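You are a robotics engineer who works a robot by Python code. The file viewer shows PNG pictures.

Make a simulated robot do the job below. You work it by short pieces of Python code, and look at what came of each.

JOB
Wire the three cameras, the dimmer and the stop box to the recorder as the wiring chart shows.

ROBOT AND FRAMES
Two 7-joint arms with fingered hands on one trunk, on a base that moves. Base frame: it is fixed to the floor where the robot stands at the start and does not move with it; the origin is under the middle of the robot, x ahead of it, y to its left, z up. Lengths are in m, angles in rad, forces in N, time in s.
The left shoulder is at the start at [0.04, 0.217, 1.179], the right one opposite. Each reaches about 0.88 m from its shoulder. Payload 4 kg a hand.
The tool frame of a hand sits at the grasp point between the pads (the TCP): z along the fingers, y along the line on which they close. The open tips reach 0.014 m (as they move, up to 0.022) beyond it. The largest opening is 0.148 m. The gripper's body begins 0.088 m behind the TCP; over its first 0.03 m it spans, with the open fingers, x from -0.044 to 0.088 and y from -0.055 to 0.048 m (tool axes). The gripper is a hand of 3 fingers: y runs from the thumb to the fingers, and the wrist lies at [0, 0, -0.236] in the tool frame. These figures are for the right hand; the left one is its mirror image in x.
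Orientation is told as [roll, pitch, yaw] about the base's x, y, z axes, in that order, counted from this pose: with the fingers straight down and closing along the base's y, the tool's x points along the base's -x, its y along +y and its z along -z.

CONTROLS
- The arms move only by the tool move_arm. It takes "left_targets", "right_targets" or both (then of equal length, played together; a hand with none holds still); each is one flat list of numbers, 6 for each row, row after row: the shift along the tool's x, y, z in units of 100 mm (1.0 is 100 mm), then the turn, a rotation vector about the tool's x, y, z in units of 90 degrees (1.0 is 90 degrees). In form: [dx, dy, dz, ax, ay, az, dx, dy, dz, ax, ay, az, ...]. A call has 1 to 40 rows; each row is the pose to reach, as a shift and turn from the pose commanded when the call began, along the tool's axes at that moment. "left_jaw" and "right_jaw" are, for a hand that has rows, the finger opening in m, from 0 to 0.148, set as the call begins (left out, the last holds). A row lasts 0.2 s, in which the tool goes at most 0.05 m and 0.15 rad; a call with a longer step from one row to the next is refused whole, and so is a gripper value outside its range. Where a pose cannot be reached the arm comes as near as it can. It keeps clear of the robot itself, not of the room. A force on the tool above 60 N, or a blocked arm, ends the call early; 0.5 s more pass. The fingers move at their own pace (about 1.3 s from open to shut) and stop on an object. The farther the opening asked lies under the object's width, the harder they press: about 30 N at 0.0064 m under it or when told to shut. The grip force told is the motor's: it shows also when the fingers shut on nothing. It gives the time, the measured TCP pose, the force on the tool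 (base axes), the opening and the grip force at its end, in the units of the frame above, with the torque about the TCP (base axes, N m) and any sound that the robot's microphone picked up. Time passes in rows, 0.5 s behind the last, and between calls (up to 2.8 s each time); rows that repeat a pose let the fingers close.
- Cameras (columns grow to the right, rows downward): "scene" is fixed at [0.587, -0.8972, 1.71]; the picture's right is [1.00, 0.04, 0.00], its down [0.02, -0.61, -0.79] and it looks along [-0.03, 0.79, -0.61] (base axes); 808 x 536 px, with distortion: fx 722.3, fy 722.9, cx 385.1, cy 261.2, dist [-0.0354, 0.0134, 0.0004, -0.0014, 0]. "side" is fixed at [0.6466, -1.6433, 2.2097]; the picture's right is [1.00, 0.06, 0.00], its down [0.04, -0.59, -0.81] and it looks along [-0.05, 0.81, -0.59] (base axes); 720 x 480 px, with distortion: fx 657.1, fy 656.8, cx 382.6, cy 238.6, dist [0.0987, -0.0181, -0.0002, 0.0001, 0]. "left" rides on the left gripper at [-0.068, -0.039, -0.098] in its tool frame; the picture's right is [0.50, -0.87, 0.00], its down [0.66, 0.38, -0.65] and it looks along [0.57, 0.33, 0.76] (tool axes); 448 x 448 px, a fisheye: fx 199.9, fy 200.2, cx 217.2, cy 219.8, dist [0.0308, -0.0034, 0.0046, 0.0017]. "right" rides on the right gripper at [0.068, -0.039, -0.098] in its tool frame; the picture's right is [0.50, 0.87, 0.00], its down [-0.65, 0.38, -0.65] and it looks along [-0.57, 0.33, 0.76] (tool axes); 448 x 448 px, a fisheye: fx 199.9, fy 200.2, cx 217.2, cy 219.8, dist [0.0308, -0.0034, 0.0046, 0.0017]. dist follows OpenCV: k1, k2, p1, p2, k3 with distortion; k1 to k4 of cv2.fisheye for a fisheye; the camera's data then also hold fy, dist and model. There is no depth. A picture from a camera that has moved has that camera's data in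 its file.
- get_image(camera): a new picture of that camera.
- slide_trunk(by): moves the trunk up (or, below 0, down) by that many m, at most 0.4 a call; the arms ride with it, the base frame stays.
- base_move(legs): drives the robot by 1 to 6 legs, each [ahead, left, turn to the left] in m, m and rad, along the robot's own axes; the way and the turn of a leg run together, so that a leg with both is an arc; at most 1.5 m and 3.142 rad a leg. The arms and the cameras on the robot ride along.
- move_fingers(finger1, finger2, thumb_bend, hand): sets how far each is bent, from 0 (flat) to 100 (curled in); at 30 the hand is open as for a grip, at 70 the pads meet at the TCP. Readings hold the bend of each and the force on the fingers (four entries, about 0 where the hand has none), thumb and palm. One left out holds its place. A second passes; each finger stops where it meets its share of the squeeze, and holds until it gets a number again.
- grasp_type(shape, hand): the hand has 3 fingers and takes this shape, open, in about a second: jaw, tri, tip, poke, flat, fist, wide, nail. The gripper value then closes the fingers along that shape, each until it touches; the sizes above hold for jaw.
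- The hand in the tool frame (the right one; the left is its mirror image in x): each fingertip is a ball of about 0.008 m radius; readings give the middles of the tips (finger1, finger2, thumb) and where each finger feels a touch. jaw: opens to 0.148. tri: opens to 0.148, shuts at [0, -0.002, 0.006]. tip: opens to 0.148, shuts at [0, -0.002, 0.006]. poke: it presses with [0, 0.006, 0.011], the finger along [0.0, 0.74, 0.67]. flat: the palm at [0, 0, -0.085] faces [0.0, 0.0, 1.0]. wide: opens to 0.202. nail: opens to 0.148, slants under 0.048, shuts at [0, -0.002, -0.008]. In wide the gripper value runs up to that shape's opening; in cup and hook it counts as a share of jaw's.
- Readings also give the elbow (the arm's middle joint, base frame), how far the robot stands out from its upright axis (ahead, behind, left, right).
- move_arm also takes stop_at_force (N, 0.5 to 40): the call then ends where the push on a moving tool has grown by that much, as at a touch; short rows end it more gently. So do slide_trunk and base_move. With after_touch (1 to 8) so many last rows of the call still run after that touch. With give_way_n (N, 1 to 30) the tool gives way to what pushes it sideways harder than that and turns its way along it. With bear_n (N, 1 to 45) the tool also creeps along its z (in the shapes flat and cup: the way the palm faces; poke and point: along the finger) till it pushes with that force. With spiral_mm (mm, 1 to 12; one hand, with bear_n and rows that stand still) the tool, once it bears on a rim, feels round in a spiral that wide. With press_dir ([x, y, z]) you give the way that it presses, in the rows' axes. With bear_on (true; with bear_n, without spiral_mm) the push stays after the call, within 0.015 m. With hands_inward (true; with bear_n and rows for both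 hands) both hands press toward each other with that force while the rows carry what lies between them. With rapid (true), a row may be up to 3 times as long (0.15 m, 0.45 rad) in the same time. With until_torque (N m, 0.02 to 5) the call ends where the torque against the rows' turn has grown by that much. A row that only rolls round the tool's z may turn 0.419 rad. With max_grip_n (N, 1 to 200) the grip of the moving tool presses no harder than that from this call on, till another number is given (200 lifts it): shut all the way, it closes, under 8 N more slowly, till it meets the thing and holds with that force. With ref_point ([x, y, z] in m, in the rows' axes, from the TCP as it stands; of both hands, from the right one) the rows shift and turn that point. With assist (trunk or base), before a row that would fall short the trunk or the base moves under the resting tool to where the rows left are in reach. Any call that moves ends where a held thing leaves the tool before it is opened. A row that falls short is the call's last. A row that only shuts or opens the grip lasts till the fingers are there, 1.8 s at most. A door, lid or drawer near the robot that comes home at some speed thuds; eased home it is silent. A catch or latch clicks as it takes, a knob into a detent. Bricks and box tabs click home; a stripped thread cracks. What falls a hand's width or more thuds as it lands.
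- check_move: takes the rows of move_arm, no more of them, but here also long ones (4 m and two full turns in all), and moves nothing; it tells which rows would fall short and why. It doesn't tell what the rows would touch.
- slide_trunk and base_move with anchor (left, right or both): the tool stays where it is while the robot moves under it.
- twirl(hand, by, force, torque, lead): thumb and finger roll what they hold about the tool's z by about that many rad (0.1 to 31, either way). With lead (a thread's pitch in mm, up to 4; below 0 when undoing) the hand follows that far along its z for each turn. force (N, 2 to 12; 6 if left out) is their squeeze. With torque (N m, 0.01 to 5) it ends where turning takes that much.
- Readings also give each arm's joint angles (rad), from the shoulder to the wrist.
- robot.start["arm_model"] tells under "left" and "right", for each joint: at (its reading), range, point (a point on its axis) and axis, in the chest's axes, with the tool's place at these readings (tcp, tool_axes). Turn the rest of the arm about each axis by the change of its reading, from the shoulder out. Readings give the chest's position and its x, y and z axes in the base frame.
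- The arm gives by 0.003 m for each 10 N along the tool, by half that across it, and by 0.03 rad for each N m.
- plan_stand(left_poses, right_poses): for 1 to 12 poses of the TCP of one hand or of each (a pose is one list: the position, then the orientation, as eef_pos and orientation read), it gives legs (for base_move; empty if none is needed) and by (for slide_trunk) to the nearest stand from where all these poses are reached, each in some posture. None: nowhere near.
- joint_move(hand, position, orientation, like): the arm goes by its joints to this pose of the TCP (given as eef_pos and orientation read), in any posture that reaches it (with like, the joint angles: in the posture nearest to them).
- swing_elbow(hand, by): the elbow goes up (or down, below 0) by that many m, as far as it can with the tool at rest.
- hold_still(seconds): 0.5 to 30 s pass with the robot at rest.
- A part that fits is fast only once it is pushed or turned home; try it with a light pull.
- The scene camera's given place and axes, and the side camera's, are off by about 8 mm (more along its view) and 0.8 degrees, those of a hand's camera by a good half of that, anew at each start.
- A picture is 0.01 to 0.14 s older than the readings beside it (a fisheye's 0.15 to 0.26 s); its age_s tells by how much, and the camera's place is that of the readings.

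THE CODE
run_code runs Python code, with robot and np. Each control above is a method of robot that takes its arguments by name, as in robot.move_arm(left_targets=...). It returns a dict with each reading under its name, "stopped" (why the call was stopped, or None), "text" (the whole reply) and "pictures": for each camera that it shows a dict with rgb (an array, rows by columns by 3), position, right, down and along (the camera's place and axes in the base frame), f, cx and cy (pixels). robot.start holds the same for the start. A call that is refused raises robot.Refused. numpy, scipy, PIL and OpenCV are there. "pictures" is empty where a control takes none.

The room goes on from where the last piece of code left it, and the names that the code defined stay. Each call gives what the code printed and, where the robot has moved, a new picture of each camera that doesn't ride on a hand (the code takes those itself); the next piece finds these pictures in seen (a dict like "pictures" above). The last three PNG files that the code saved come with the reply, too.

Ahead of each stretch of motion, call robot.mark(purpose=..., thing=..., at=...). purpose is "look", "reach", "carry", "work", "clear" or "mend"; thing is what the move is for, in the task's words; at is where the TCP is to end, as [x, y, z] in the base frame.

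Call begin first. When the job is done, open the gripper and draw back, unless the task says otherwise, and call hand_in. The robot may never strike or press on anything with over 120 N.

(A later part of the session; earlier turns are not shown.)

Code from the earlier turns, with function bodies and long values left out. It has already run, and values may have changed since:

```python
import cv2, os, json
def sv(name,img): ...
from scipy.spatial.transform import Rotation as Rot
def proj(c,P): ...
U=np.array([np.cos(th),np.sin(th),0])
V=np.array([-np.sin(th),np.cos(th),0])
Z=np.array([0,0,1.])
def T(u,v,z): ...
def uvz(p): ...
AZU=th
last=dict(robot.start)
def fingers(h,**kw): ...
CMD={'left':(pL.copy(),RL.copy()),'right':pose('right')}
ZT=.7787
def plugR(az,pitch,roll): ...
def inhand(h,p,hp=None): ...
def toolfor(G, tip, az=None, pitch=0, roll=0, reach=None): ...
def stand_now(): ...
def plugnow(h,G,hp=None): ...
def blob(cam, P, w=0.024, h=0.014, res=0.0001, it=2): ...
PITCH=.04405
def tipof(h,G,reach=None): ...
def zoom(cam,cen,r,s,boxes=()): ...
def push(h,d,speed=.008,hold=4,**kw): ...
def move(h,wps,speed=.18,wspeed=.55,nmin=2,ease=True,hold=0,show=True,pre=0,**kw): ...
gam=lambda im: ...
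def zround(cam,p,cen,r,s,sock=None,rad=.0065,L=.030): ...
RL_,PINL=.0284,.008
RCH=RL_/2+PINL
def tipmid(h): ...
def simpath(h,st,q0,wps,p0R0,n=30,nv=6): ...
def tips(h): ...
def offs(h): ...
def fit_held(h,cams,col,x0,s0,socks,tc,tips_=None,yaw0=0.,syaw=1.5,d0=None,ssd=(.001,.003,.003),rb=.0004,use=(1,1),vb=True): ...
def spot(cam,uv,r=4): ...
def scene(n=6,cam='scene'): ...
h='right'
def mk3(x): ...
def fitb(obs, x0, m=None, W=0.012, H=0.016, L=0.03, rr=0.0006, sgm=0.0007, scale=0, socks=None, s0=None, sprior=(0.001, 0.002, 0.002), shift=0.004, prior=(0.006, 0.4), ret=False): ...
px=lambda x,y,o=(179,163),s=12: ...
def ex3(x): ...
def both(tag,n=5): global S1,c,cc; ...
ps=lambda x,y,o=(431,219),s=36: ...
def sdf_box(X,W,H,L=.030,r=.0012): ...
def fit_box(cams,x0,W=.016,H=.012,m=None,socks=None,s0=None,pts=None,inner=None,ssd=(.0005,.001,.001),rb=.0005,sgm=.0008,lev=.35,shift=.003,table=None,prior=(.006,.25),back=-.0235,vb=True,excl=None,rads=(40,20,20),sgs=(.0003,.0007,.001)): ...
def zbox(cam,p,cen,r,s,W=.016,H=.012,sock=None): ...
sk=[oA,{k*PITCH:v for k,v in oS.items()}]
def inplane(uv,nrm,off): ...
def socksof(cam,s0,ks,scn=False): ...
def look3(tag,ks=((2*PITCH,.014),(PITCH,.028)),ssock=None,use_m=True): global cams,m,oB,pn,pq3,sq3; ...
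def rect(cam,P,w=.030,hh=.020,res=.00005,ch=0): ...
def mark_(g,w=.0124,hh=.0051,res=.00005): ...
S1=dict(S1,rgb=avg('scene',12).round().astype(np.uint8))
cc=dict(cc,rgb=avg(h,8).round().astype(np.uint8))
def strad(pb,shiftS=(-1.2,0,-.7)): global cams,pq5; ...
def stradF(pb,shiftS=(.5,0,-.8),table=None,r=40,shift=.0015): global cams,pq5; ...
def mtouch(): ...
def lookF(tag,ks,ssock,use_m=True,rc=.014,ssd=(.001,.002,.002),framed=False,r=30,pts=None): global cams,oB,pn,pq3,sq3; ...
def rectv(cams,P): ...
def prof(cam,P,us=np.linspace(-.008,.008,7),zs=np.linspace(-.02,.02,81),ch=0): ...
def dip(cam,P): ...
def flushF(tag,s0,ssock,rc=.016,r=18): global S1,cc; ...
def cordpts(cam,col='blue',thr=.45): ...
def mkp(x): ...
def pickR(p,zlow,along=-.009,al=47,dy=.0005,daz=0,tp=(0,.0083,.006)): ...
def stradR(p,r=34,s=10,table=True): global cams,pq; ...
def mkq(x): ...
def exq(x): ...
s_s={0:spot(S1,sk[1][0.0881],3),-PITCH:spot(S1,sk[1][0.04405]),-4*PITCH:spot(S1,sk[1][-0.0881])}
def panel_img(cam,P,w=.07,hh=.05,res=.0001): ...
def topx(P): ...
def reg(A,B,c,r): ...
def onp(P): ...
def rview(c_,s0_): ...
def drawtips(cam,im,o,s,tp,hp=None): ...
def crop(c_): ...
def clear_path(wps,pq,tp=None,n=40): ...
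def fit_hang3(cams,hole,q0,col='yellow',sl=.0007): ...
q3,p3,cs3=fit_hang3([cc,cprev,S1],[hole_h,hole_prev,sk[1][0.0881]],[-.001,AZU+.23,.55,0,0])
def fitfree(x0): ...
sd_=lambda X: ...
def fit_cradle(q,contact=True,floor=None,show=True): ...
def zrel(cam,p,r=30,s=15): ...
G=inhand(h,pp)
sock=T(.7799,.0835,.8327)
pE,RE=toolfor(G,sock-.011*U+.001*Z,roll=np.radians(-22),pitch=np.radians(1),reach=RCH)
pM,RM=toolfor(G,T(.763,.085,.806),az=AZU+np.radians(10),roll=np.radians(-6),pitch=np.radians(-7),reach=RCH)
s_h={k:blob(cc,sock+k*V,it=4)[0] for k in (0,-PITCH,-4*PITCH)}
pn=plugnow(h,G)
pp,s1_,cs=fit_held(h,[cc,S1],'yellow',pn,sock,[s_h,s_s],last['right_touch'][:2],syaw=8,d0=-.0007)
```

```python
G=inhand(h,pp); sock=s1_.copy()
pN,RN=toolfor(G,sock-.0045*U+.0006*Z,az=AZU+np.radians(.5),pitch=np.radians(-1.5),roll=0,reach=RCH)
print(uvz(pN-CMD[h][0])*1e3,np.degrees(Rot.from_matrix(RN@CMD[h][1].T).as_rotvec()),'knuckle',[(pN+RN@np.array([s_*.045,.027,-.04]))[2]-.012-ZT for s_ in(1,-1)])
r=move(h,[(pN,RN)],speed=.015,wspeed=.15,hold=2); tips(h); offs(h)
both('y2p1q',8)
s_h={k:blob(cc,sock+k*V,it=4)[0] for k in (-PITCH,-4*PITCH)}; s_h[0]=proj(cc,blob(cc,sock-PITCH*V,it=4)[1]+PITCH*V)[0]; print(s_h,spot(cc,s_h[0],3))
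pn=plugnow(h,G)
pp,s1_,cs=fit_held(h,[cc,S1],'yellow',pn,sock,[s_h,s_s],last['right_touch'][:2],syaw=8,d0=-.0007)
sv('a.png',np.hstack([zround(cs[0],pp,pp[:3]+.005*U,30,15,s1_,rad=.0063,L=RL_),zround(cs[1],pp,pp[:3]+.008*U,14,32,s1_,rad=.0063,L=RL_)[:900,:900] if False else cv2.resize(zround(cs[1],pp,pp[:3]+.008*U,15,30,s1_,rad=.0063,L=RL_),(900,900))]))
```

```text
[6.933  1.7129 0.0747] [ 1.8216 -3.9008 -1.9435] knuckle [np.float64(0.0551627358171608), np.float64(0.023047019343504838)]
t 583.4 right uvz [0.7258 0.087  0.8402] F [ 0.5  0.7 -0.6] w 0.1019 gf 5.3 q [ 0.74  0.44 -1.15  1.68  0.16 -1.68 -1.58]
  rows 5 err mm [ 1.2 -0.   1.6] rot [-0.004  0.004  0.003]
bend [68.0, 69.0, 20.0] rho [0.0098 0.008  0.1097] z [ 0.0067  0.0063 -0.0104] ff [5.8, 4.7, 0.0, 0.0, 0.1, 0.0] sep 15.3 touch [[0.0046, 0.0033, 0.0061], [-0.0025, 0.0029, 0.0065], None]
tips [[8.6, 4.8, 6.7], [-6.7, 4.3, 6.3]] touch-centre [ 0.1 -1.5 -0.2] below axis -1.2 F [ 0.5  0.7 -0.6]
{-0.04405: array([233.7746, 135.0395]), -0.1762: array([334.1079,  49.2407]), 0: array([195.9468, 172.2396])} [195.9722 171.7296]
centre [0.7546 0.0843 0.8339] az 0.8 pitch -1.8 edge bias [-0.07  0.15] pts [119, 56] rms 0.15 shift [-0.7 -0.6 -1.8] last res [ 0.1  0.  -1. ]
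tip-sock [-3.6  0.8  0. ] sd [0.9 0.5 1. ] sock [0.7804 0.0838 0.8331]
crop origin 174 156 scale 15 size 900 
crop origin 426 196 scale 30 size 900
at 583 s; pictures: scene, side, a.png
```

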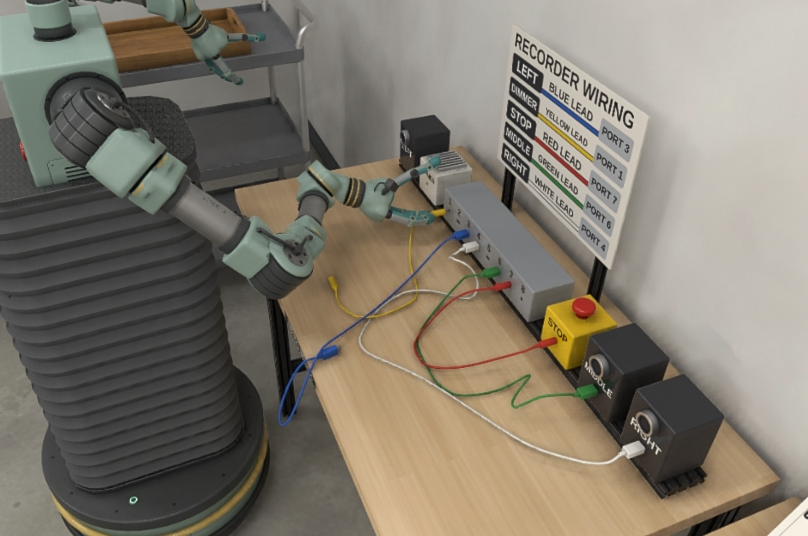

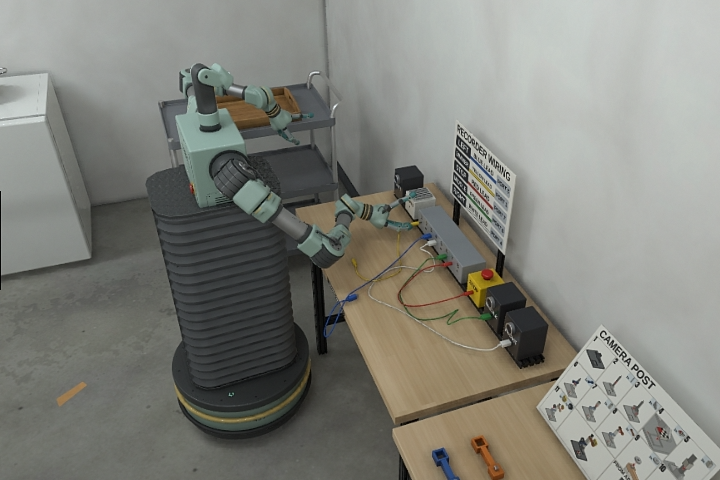

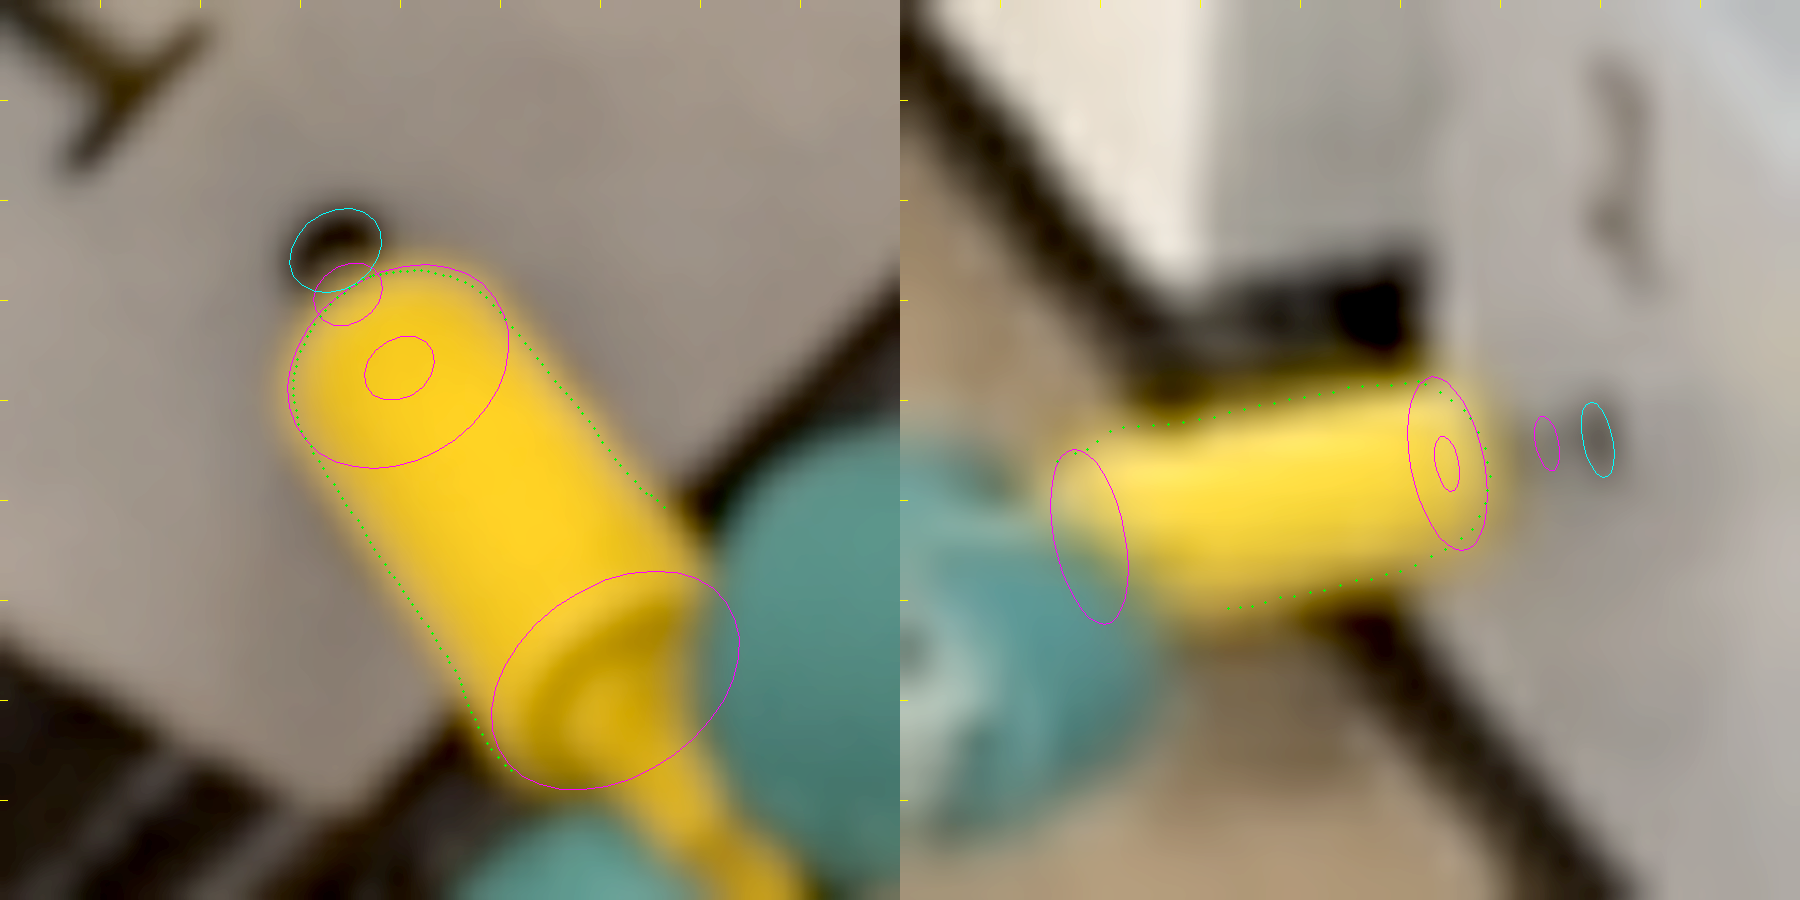

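```python
G=inhand(h,pp); sock=s1_.copy()
robot.mark(purpose='work',thing='yellow plug into port 1',at=[float(a) for a in CMD[h][0]+.024*U])
r=move(h,[(CMD[h][0]+T(.0012,-.0006,0),CMD[h][1]),(CMD[h][0]+T(.006,-.0007,0),CMD[h][1])],speed=.008,ease=False,hold=4); tips(h); tipmid(h); offs(h)
def lookin(tag,q0):
    both(tag,8); b2_=blob(cc,sock-PITCH*V,it=4); hole_h=proj(cc,b2_[1]+PITCH*V)[0]
    qh,ph,cs=fit_hang3([cc,S1],[hole_h,sk[1][0.0881]],q0,col='yellow')
    sv('a.png',np.hstack([zround(cs[0],ph,sock-.018*U,36,12,sock,rad=.0063,L=RL_),zround(cs[1],ph,sock-.018*U,16,27,sock,rad=.0063,L=RL_)]))
    pt,Rt=CMD[h]; Rp=plugR(*ph[3:]); sh=cs[0]['position']-cc['position']; print('tips in plug frame',[((pt+sh+Rt@np.array(t)-ph[:3])@Rp*1e3).round(1) for t in last[h+'_fingertips'][:2]])
    return qh,ph,cs
qh,ph,cs=lookin('y2p1r',[0,AZU,0,0,0])
```

```text
t 585.1 right uvz [0.7298 0.0866 0.8394] F [-4.  -0.6  0.5] w 0.1027 gf 5.7 q [ 0.74  0.44 -1.16  1.66  0.16 -1.66 -1.59]
  rows 8 err mm [-0.8  0.3  0.8] rot [-0.001  0.005  0.003]
bend [68.0, 69.0, 20.0] rho [0.0112 0.008  0.1097] z [ 0.007   0.0063 -0.0104] ff [6.2, 4.6, 0.0, 0.0, 0.0, 0.0] sep 16.1 touch [[0.0047, 0.0032, 0.0064], [-0.0012, 0.0025, 0.0074], None]
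tipmid [0.7333 0.0823 0.8329] rel sock [-47.1  -1.4  -0.2] meanF [-3.4  0.1 -0.2]
tips [[9.3, 6.2, 7.0], [-6.7, 4.3, 6.3]] touch-centre [ 0.5 -2.4  0.3] below axis -1.6 F [-4.  -0.6  0.5]
depth 0.8 az 1.6 pitch -3.8 [-0.2 -0.1] rms 0.17 [121, 56] sd 0.5 [0.9 1.6] cam shift [-0.5  0.  -0.6]
crop origin 170 152 scale 12 size 864 
crop origin 425 196 scale 27 size 864 
tips in plug frame [array([-26.5,  -8. ,  -2.8]), array([-23.8,   7.5,  -6.4])]
at 587 s; pictures: scene, side, a.png
```

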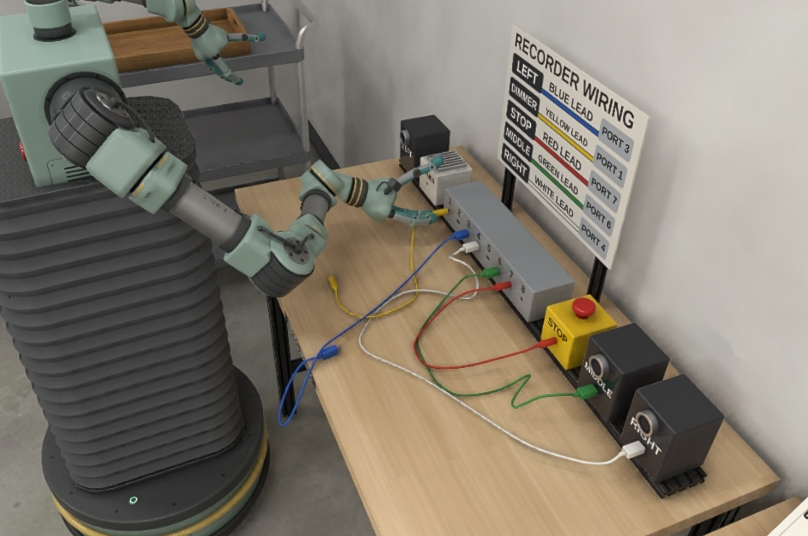

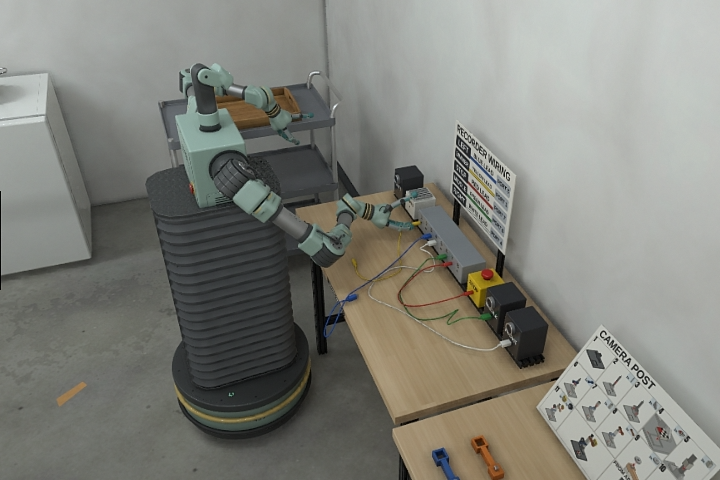

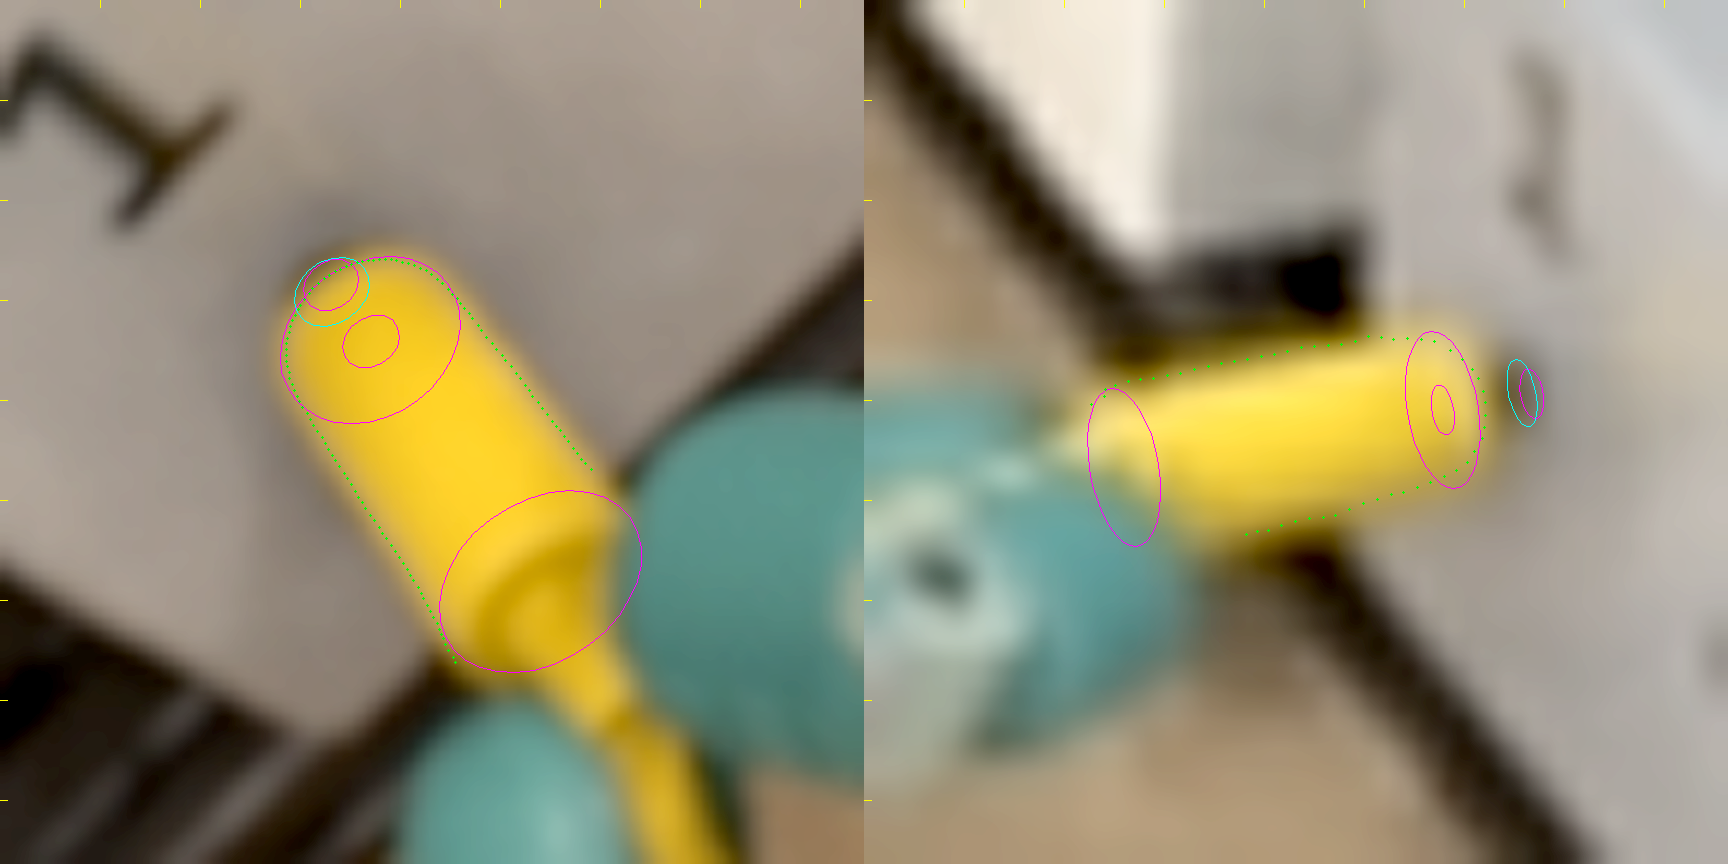

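```python
pt,Rt=CMD[h]; tm_t=np.array([0,.004,.0062]); Pm=pt+Rt@tm_t
Rn=Rt@Rot.from_rotvec([-np.radians(15),0,0]).as_matrix(); print(uvz(Rt[:,2]),uvz(Rn[:,2]),uvz(Rn[:,0]))
assert Rn[2,2]<Rt[2,2]
UP=np.cross(Rn[:,0],U); UP/=np.linalg.norm(UP); print('up',uvz(UP))
r=move(h,[(Pm+.0045*U+.0003*UP-Rn@tm_t,Rn)],speed=.006,wspeed=.2,hold=3); tips(h); tipmid(h); offs(h)
qh,ph,cs=lookin('y2p1s',qh)
```

```text
[ 0.8989 -0.2486 -0.3608] [ 0.7587 -0.3126 -0.5715] [-0.1133 -0.9273  0.3568]
up [-0.      0.3592  0.9333]
t 589.0 right uvz [0.7345 0.0876 0.8424] F [-7.9 -0.4  0.1] w 0.1039 gf 5.4 q [ 0.79  0.34 -1.    1.59  0.5  -1.87 -1.7 ]
  rows 10 err mm [-2.3  1.1  2.7] rot [-0.002  0.007  0.002]
bend [67.0, 69.0, 20.0] rho [0.0114 0.0099 0.1097] z [ 0.0081  0.0072 -0.0104] ff [6.7, 4.3, 0.1, 0.1, 0.0, 0.0] sep 16.5 touch [[0.0041, 0.0043, 0.0061], [-0.0024, 0.0048, 0.0057], None]
tipmid [0.7358 0.0829 0.8334] rel sock [-44.6  -0.9   0.3] meanF [-7.4 -0.2  0.2]
tips [[9.3, 6.6, 8.1], [-7.2, 6.8, 7.2]] touch-centre [-0.2 -2.1 -1.7] below axis -2.8 F [-7.9 -0.4  0.1]
depth 1.6 az 2.1 pitch -3.9 [-0.8  0.2] rms 0.20 [151, 56] sd 0.4 [0.8 1.7] cam shift [-1.1 -0.3 -1. ]
crop origin 165 155 scale 12 size 864 
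crop origin 425 196 scale 27 size 864 
tips in plug frame [array([-23.5,  -7.6,  -3.8]), array([-21.5,   7.9,  -9.2])]
at 589 s; pictures: scene, side, a.png
```

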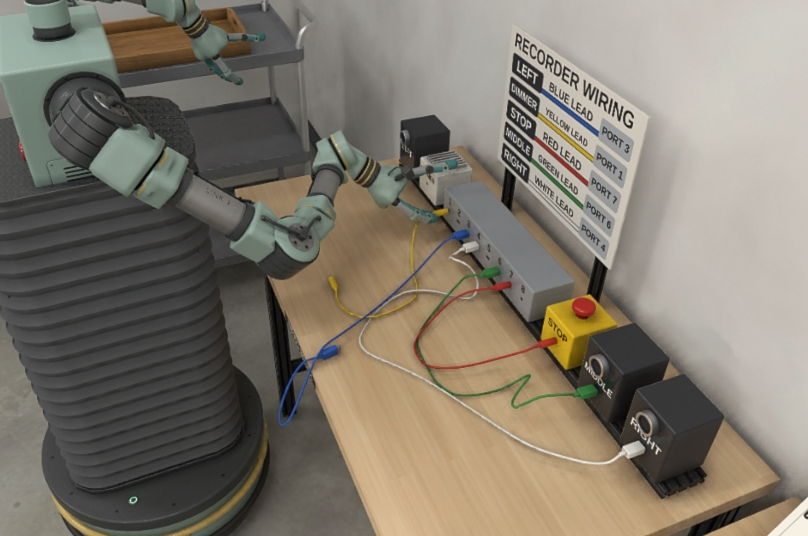

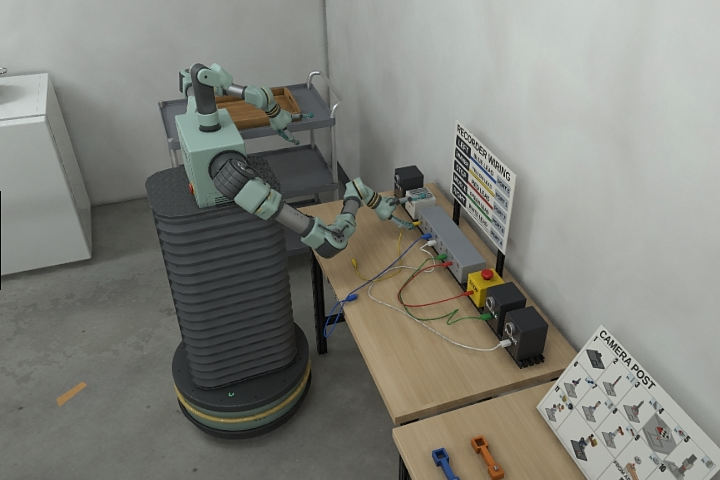

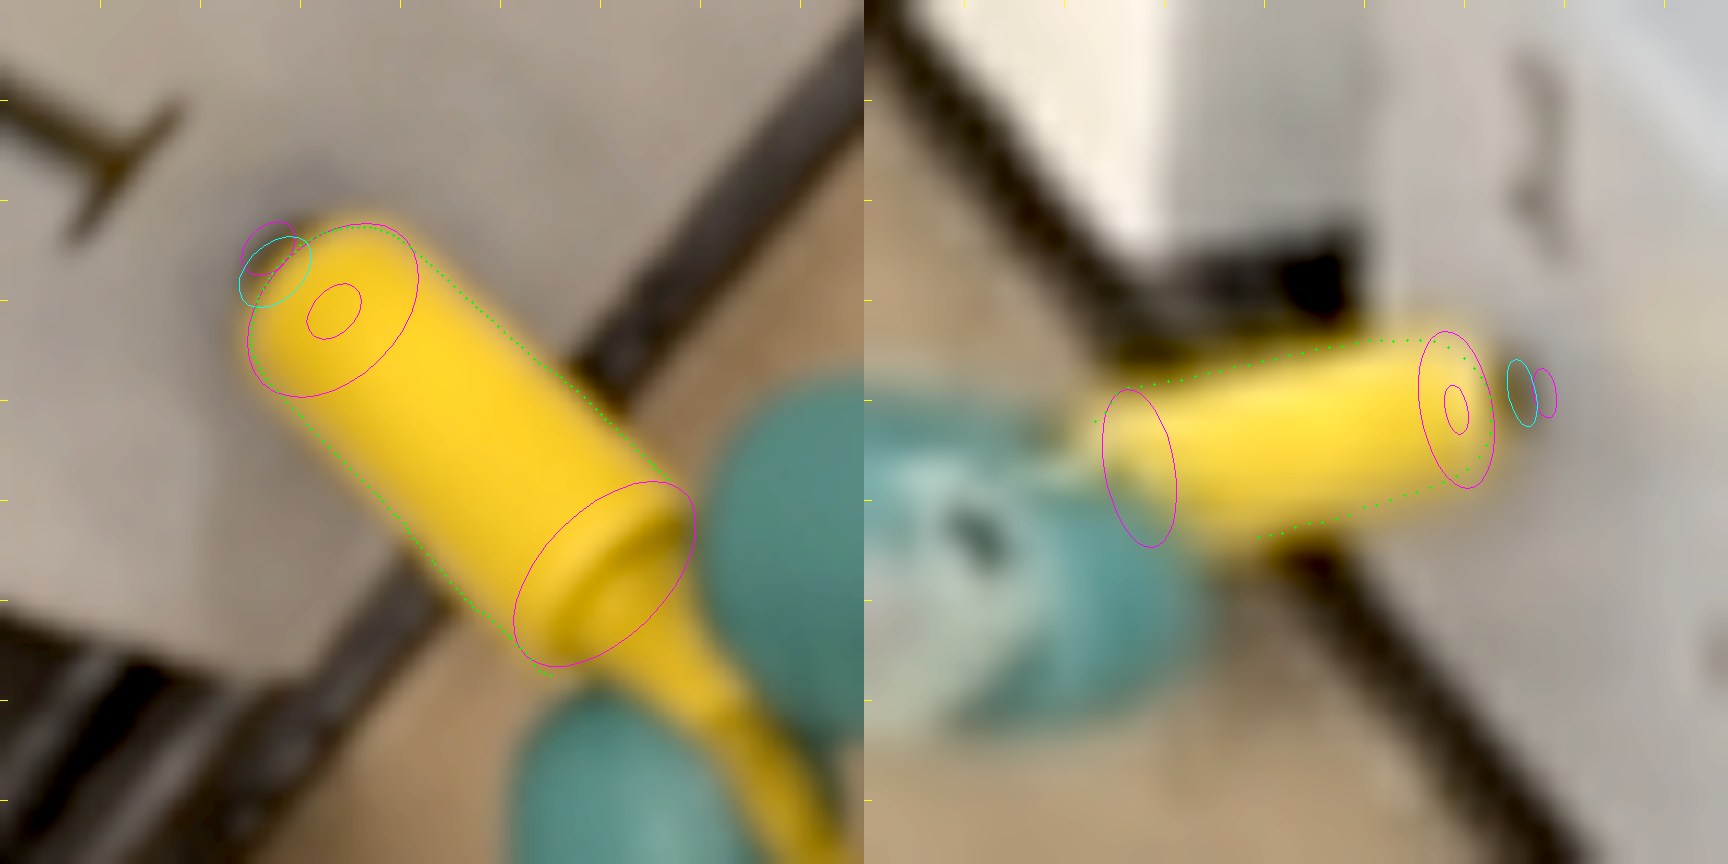

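```python
robot.mark(purpose='mend',thing='yellow plug in port 1: level the pinch on its strain relief',at=[float(a) for a in CMD[h][0]])
r=push(h,[-3,0,0],speed=.01,hold=1)
r=fingers(h,finger1=66,finger2=66)
qh,ph,cs=lookin('y2p1t',qh); print(last[h+'_fingertips'])
```

```text
t 589.9 right uvz [0.7348 0.0867 0.8433] F [-3.2  0.5 -0.5] w 0.1037 gf 5.1 q [ 0.79  0.35 -1.    1.6   0.5  -1.87 -1.7 ]
  rows 3 err mm [1.  0.2 3.6] rot [-0.     0.004  0.003]
bend [67.0, 69.0, 20.0] rho [0.0114 0.0096 0.1097] z [ 0.0081  0.0057 -0.0104] ff [6.1, 4.2, 0.0, 0.0, 0.1, 0.1] sep 16.3 touch [[0.004, 0.0057, 0.0055], [-0.0023, 0.0037, 0.0057], None]
torque [ 0.012  0.027 -0.01 ] [[0.0093, 0.0066, 0.0081], [-0.0068, 0.0068, 0.0057], [-0.0001, -0.1097, -0.0104]]
bend [66.0, 66.0, 20.0] rho [0.015  0.0158 0.1097] z [ 0.0067  0.0058 -0.0104] ff [0.0, 0.0, 0.1, 0.0, 0.0, 0.0] sep 27.1 touch None
depth 2.0 az 1.8 pitch -0.5 [0.2 0.7] rms 0.25 [182, 58] sd 0.4 [0.7 1.7] cam shift [0.9 0.3 0.8]
crop origin 166 154 scale 12 size 864 
crop origin 425 196 scale 27 size 864 
tips in plug frame [array([-26.8, -11.7,   2.2]), array([-24.2,  13.4,  -7.7])]
[[0.0134, 0.0068, 0.0067], [-0.0137, 0.0079, 0.0058], [-0.0001, -0.1097, -0.0104]]
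at 591 s; pictures: scene, side, a.png
```

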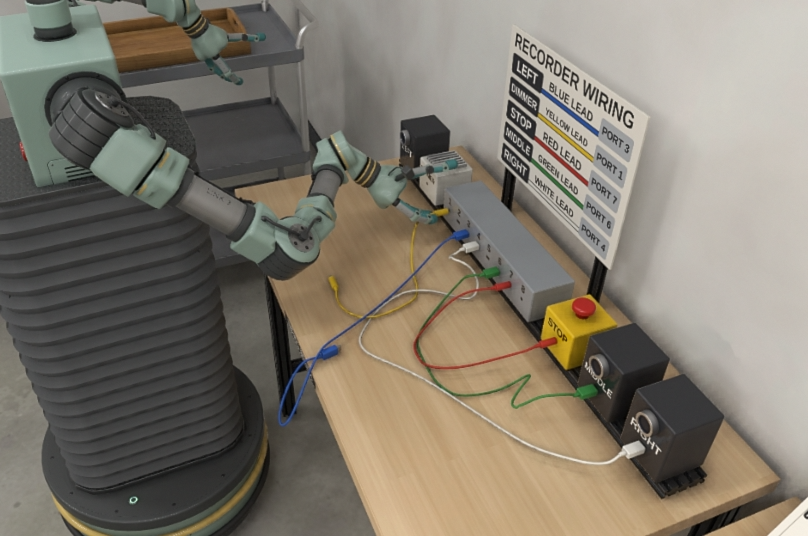

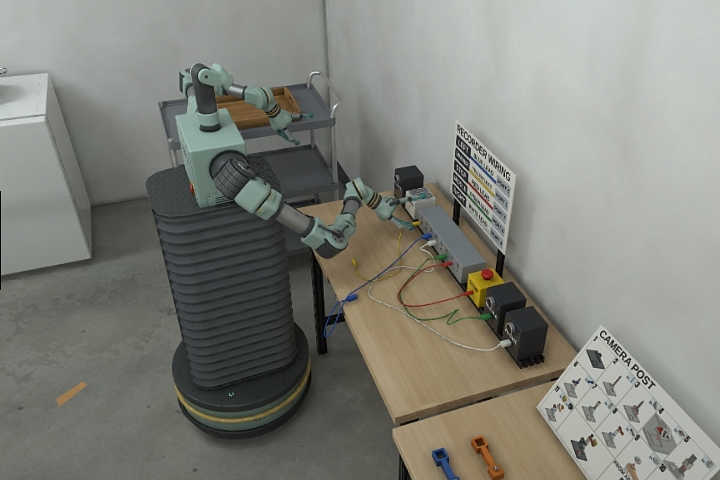

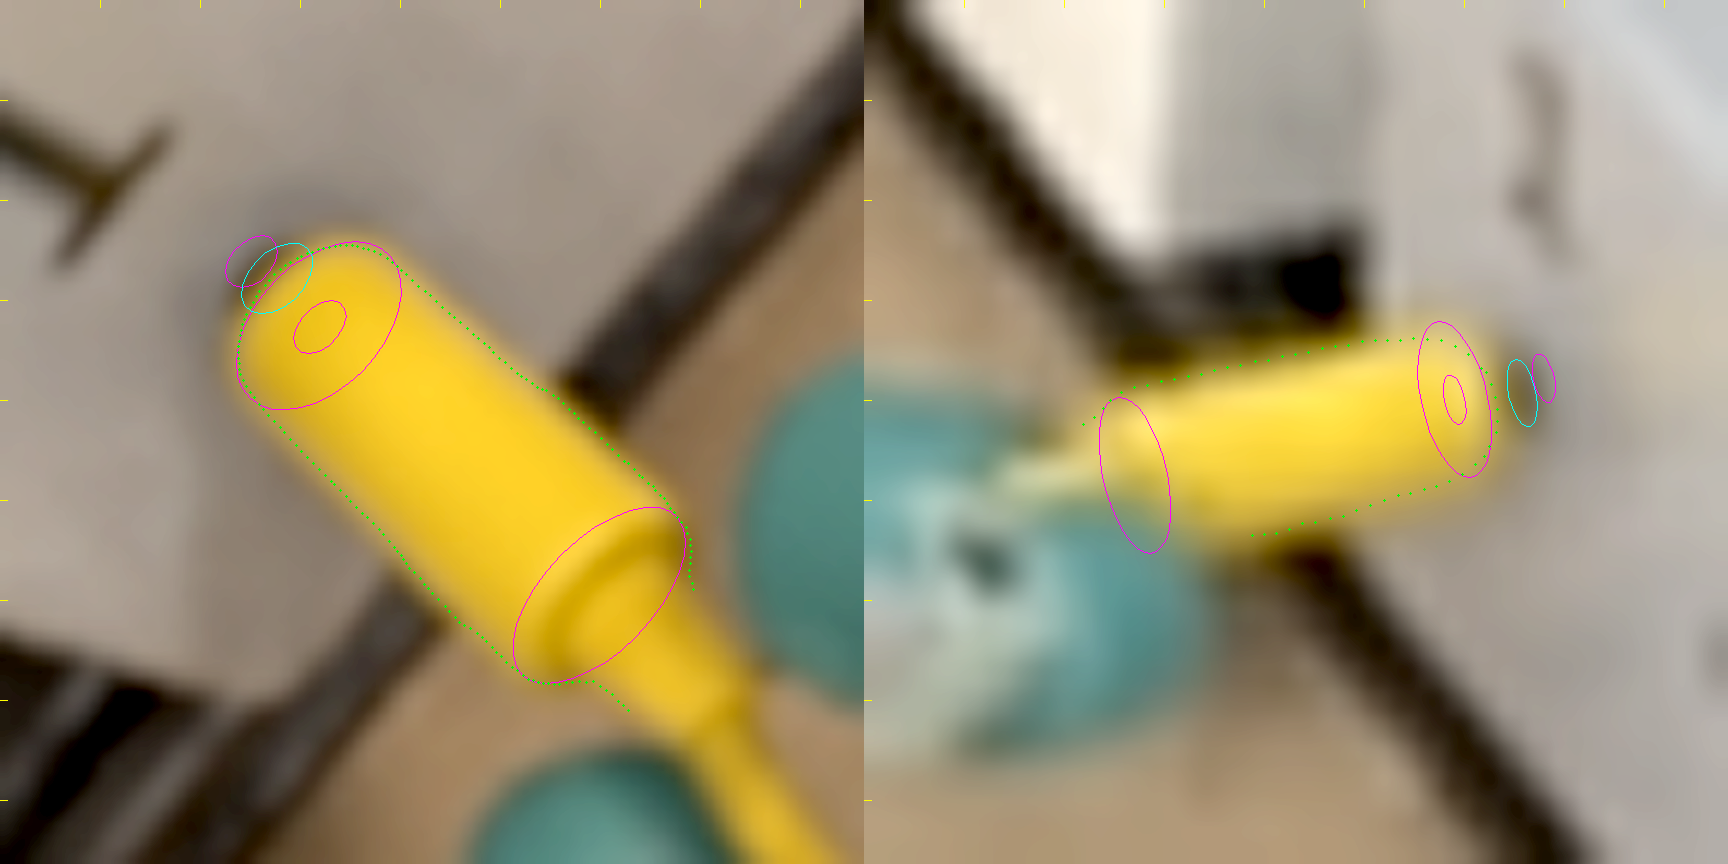

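```python
r=push(h,[3.3,-1.1,2.0],speed=.01,hold=1)
r=fingers(h,finger1=71,finger2=71); offs(h); tipmid(h)
qh,ph,cs=lookin('y2p1u',qh)
```

```text
t 592.1 right uvz [0.7373 0.0852 0.8423] F [-0.5  0.3  0. ] w 0.104 gf 0.1 q [ 0.8   0.35 -1.    1.59  0.5  -1.86 -1.7 ]
  rows 4 err mm [ 0.2 -0.2  0.6] rot [-0.     0.004  0.003]
bend [66.0, 66.0, 20.0] rho [0.0147 0.0158 0.1097] z [ 0.0058  0.0058 -0.0104] ff [0.0, 0.0, 0.0, 0.1, 0.0, 0.0] sep 26.8 touch None
torque [ 0.018 -0.008  0.04 ] [[0.0131, 0.0066, 0.0058], [-0.0137, 0.0079, 0.0058], [-0.0001, -0.1097, -0.0104]]
bend [68.0, 68.0, 20.0] rho [0.0094 0.0112 0.1097] z [ 0.0071  0.0071 -0.0104] ff [4.9, 6.2, 0.1, 0.0, 0.0, 0.1] sep 19.5 touch [[0.0035, 0.004, 0.0062], [-0.0059, 0.0005, 0.0103], None]
tips [[8.8, 3.3, 7.1], [-10.7, 3.4, 7.1]] touch-centre [-0.3 -1.1  1.2] below axis 0.0 F [-4.5 -0.5  0.6]
tipmid [0.7397 0.0836 0.8352] rel sock [-40.7  -0.2   2.1] meanF [-1.7  0.   0. ]
depth 2.2 az 2.9 pitch -6.4 [-0.3 -0.1] rms 0.14 [130, 49] sd 0.4 [0.9 1.7] cam shift [-0.4  0.2 -0.3]
crop origin 167 158 scale 12 size 864 
crop origin 425 196 scale 27 size 864 
tips in plug frame [array([-22.2,  -6.9,   0.4]), array([-18.3,  11.1,  -6.3])]
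at 593 s; pictures: scene, side, a.png
```

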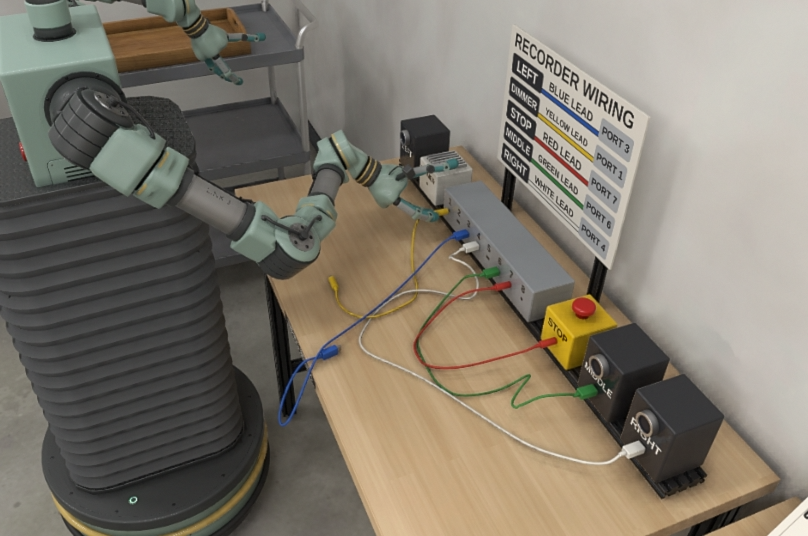

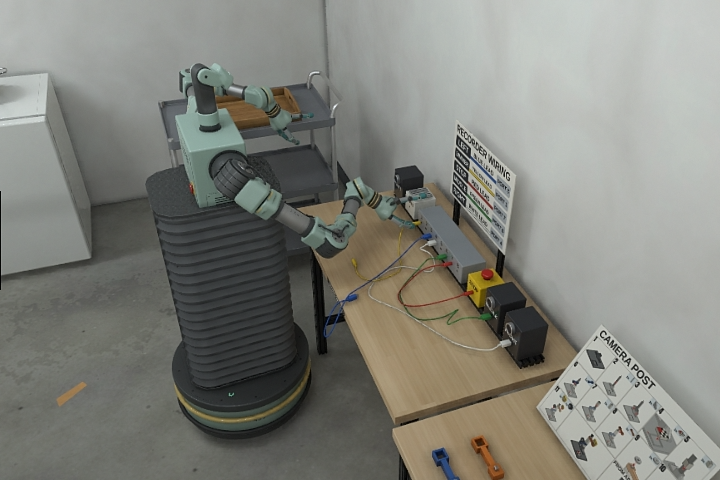

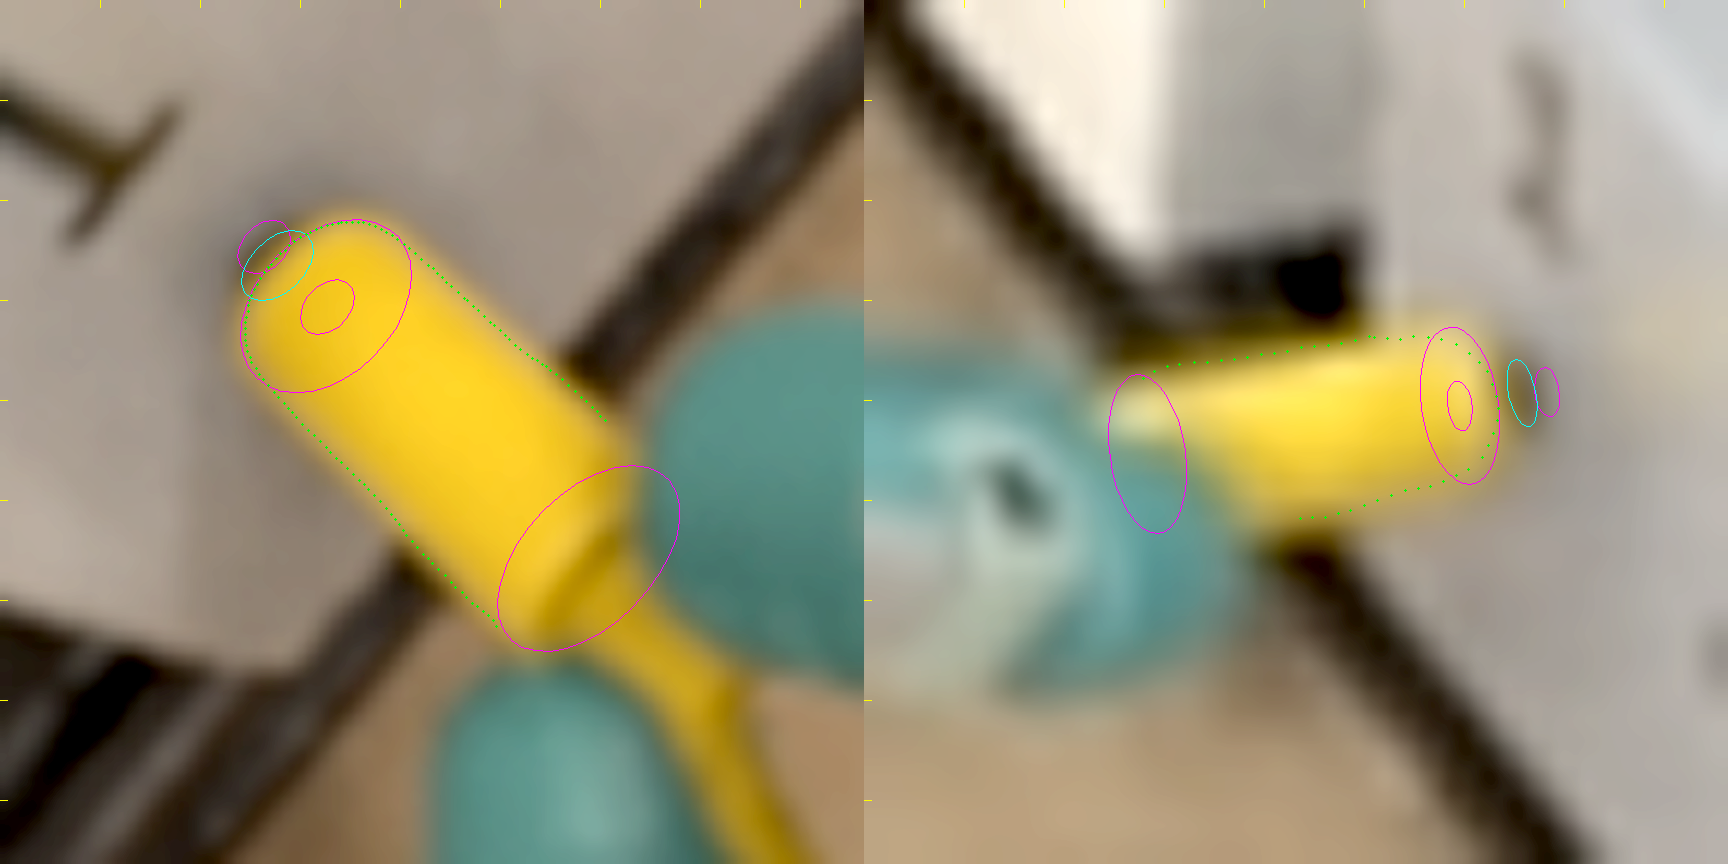

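```python
robot.mark(purpose='work',thing='push the yellow plug home in port 1',at=[float(a) for a in CMD[h][0]+.02*U])
pt,Rt=CMD[h]; Pm=pt+Rt@tm_t
Rn=Rot.from_rotvec(UP*np.radians(5.5)).as_matrix()@Rt; print(uvz(Rn[:,0]))
r=move(h,[(Pm+.0075*U+.0012*UP-Rn@tm_t,Rn)],speed=.008,wspeed=.2,ease=False,hold=3); tips(h); tipmid(h); offs(h)
qh,ph,cs=lookin('y2p1v',qh)
```

```text
[-0.0175 -0.9331  0.3591]
t 594.9 right uvz [0.7405 0.0887 0.8428] F [-12.7   1.1   0. ] w 0.1031 gf 10.2 q [ 0.83  0.39 -1.02  1.61  0.56 -1.77 -1.8 ]
  rows 8 err mm [-4.1  3.1 -0.1] rot [-0.     0.01   0.006]
bend [69.0, 67.0, 20.0] rho [0.0096 0.0128 0.1097] z [ 0.0063  0.0068 -0.0104] ff [8.7, 10.7, 0.1, 0.0, 0.0, 0.1] sep 17.7 touch [[0.0027, 0.0051, 0.0081], [-0.0075, 0.0042, 0.0092], None]
tipmid [0.7412 0.0877 0.8333] rel sock [-39.2   3.9   0.2] meanF [-12.1   0.9  -0. ]
tips [[6.4, 7.1, 6.3], [-11.3, 6.0, 6.8]] touch-centre [ 0.  -1.9  2.1] below axis 0.1 F [-12.7   1.1   0. ]
depth 2.9 az -1.4 pitch -7.9 [-1.6  0.1] rms 0.24 [136, 49] sd 0.4 [1.  1.7] cam shift [-3.3  0.5 -2.2]
crop origin 172 158 scale 12 size 864 
crop origin 425 196 scale 27 size 864 
tips in plug frame [array([-19.3,  -6.4,  -4.4]), array([-17.5,  10.3, -10.1])]
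at 595 s; pictures: scene, side, a.png
```

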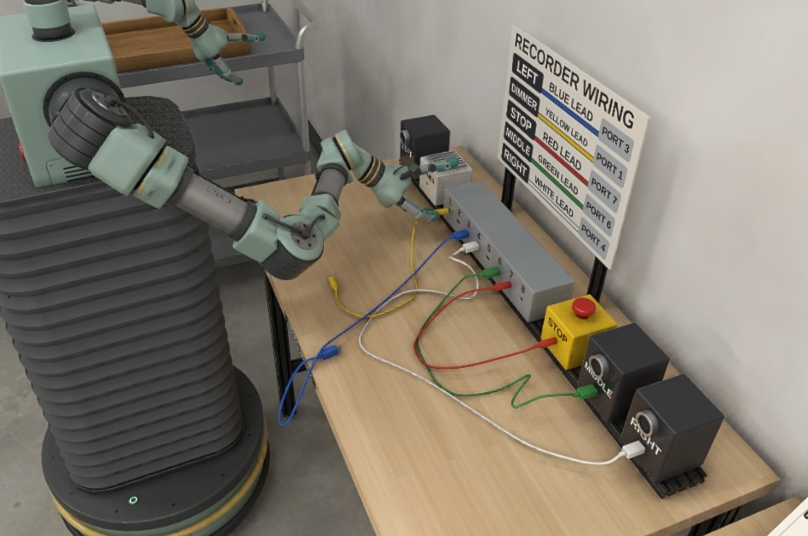

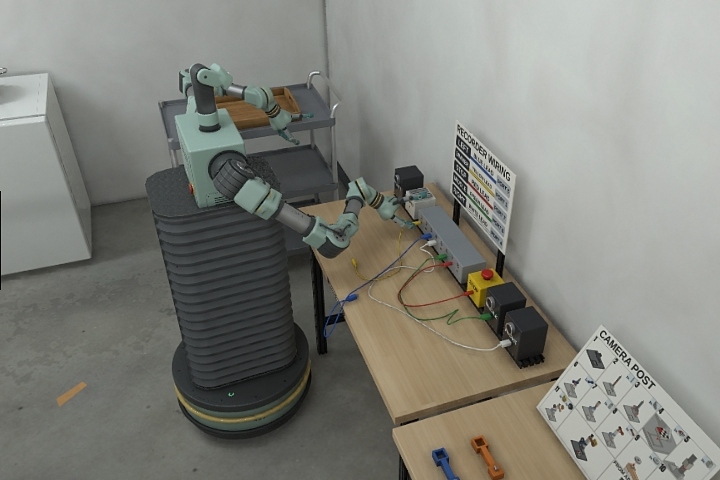

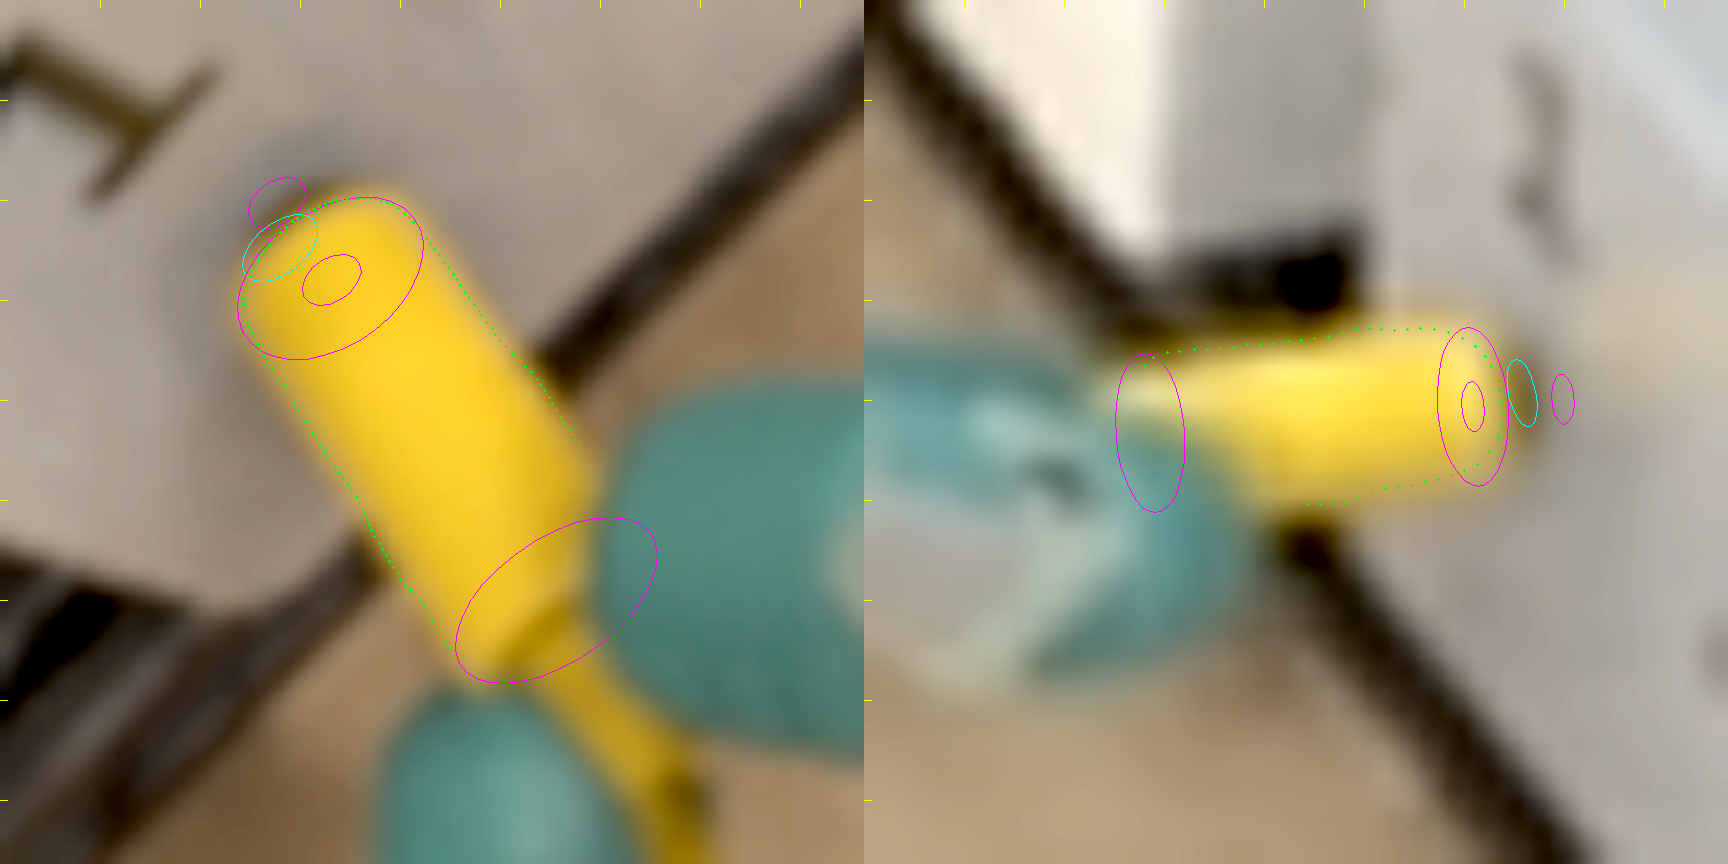

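```python
r=push(h,[13.5,-4.2,4.3],speed=.008,hold=4); tipmid(h); offs(h)
qh,ph,cs=lookin('y2p1w',[.0075,AZU,0,0,0])
sv('b.png',np.hstack([gam(zoom(cc,sock-.012*U,36,12)),gam(zoom(S1,sock-.012*U,16,27))]))
```

```text
t 598.3 right uvz [0.758  0.0824 0.8474] F [-2.5  1.7 -3.2] w 0.1071 gf 3.6 q [ 0.86  0.39 -1.03  1.55  0.55 -1.73 -1.82]
  rows 14 err mm [-0.   0.9  0.2] rot [-0.001  0.005  0.003]
bend [68.0, 63.0, 20.0] rho [0.0134 0.0191 0.1097] z [ 0.006   0.0088 -0.0104] ff [2.7, 5.5, 0.0, 0.0, 0.0, 0.1] sep 24.1 touch [[0.001, 0.01, 0.0049], [-0.0113, 0.0081, 0.0091], None]
torque [0.042 0.047 0.02 ] [[0.0067, 0.0116, 0.006], [-0.017, 0.0086, 0.0088], [-0.0001, -0.1097, -0.0104]]
tipmid [0.7572 0.0827 0.8339] rel sock [-23.2  -1.    0.8] meanF [-9.2  1.2 -1.7]
tips [[6.7, 11.6, 6.0], [-17.0, 8.6, 8.8]] touch-centre [ 0.  -1.1 -0.4] below axis -1.0 F [-2.5  1.7 -3.2]
depth 7.0 az 1.6 pitch -6.4 [-0.2  0.3] rms 0.20 [112, 28] sd 0.4 [0.9 2.8] cam shift [-0.9  0.7 -0.3]
crop origin 184 180 scale 12 size 864 
crop origin 425 196 scale 27 size 864 
tips in plug frame [array([-11.6, -11.5,   1. ]), array([-5.6, 10.6, -6.4])]
crop origin 180 175 scale 12 size 864 
crop origin 428 194 scale 27 size 864
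at 598 s; pictures: scene, side, a.png, b.png
```

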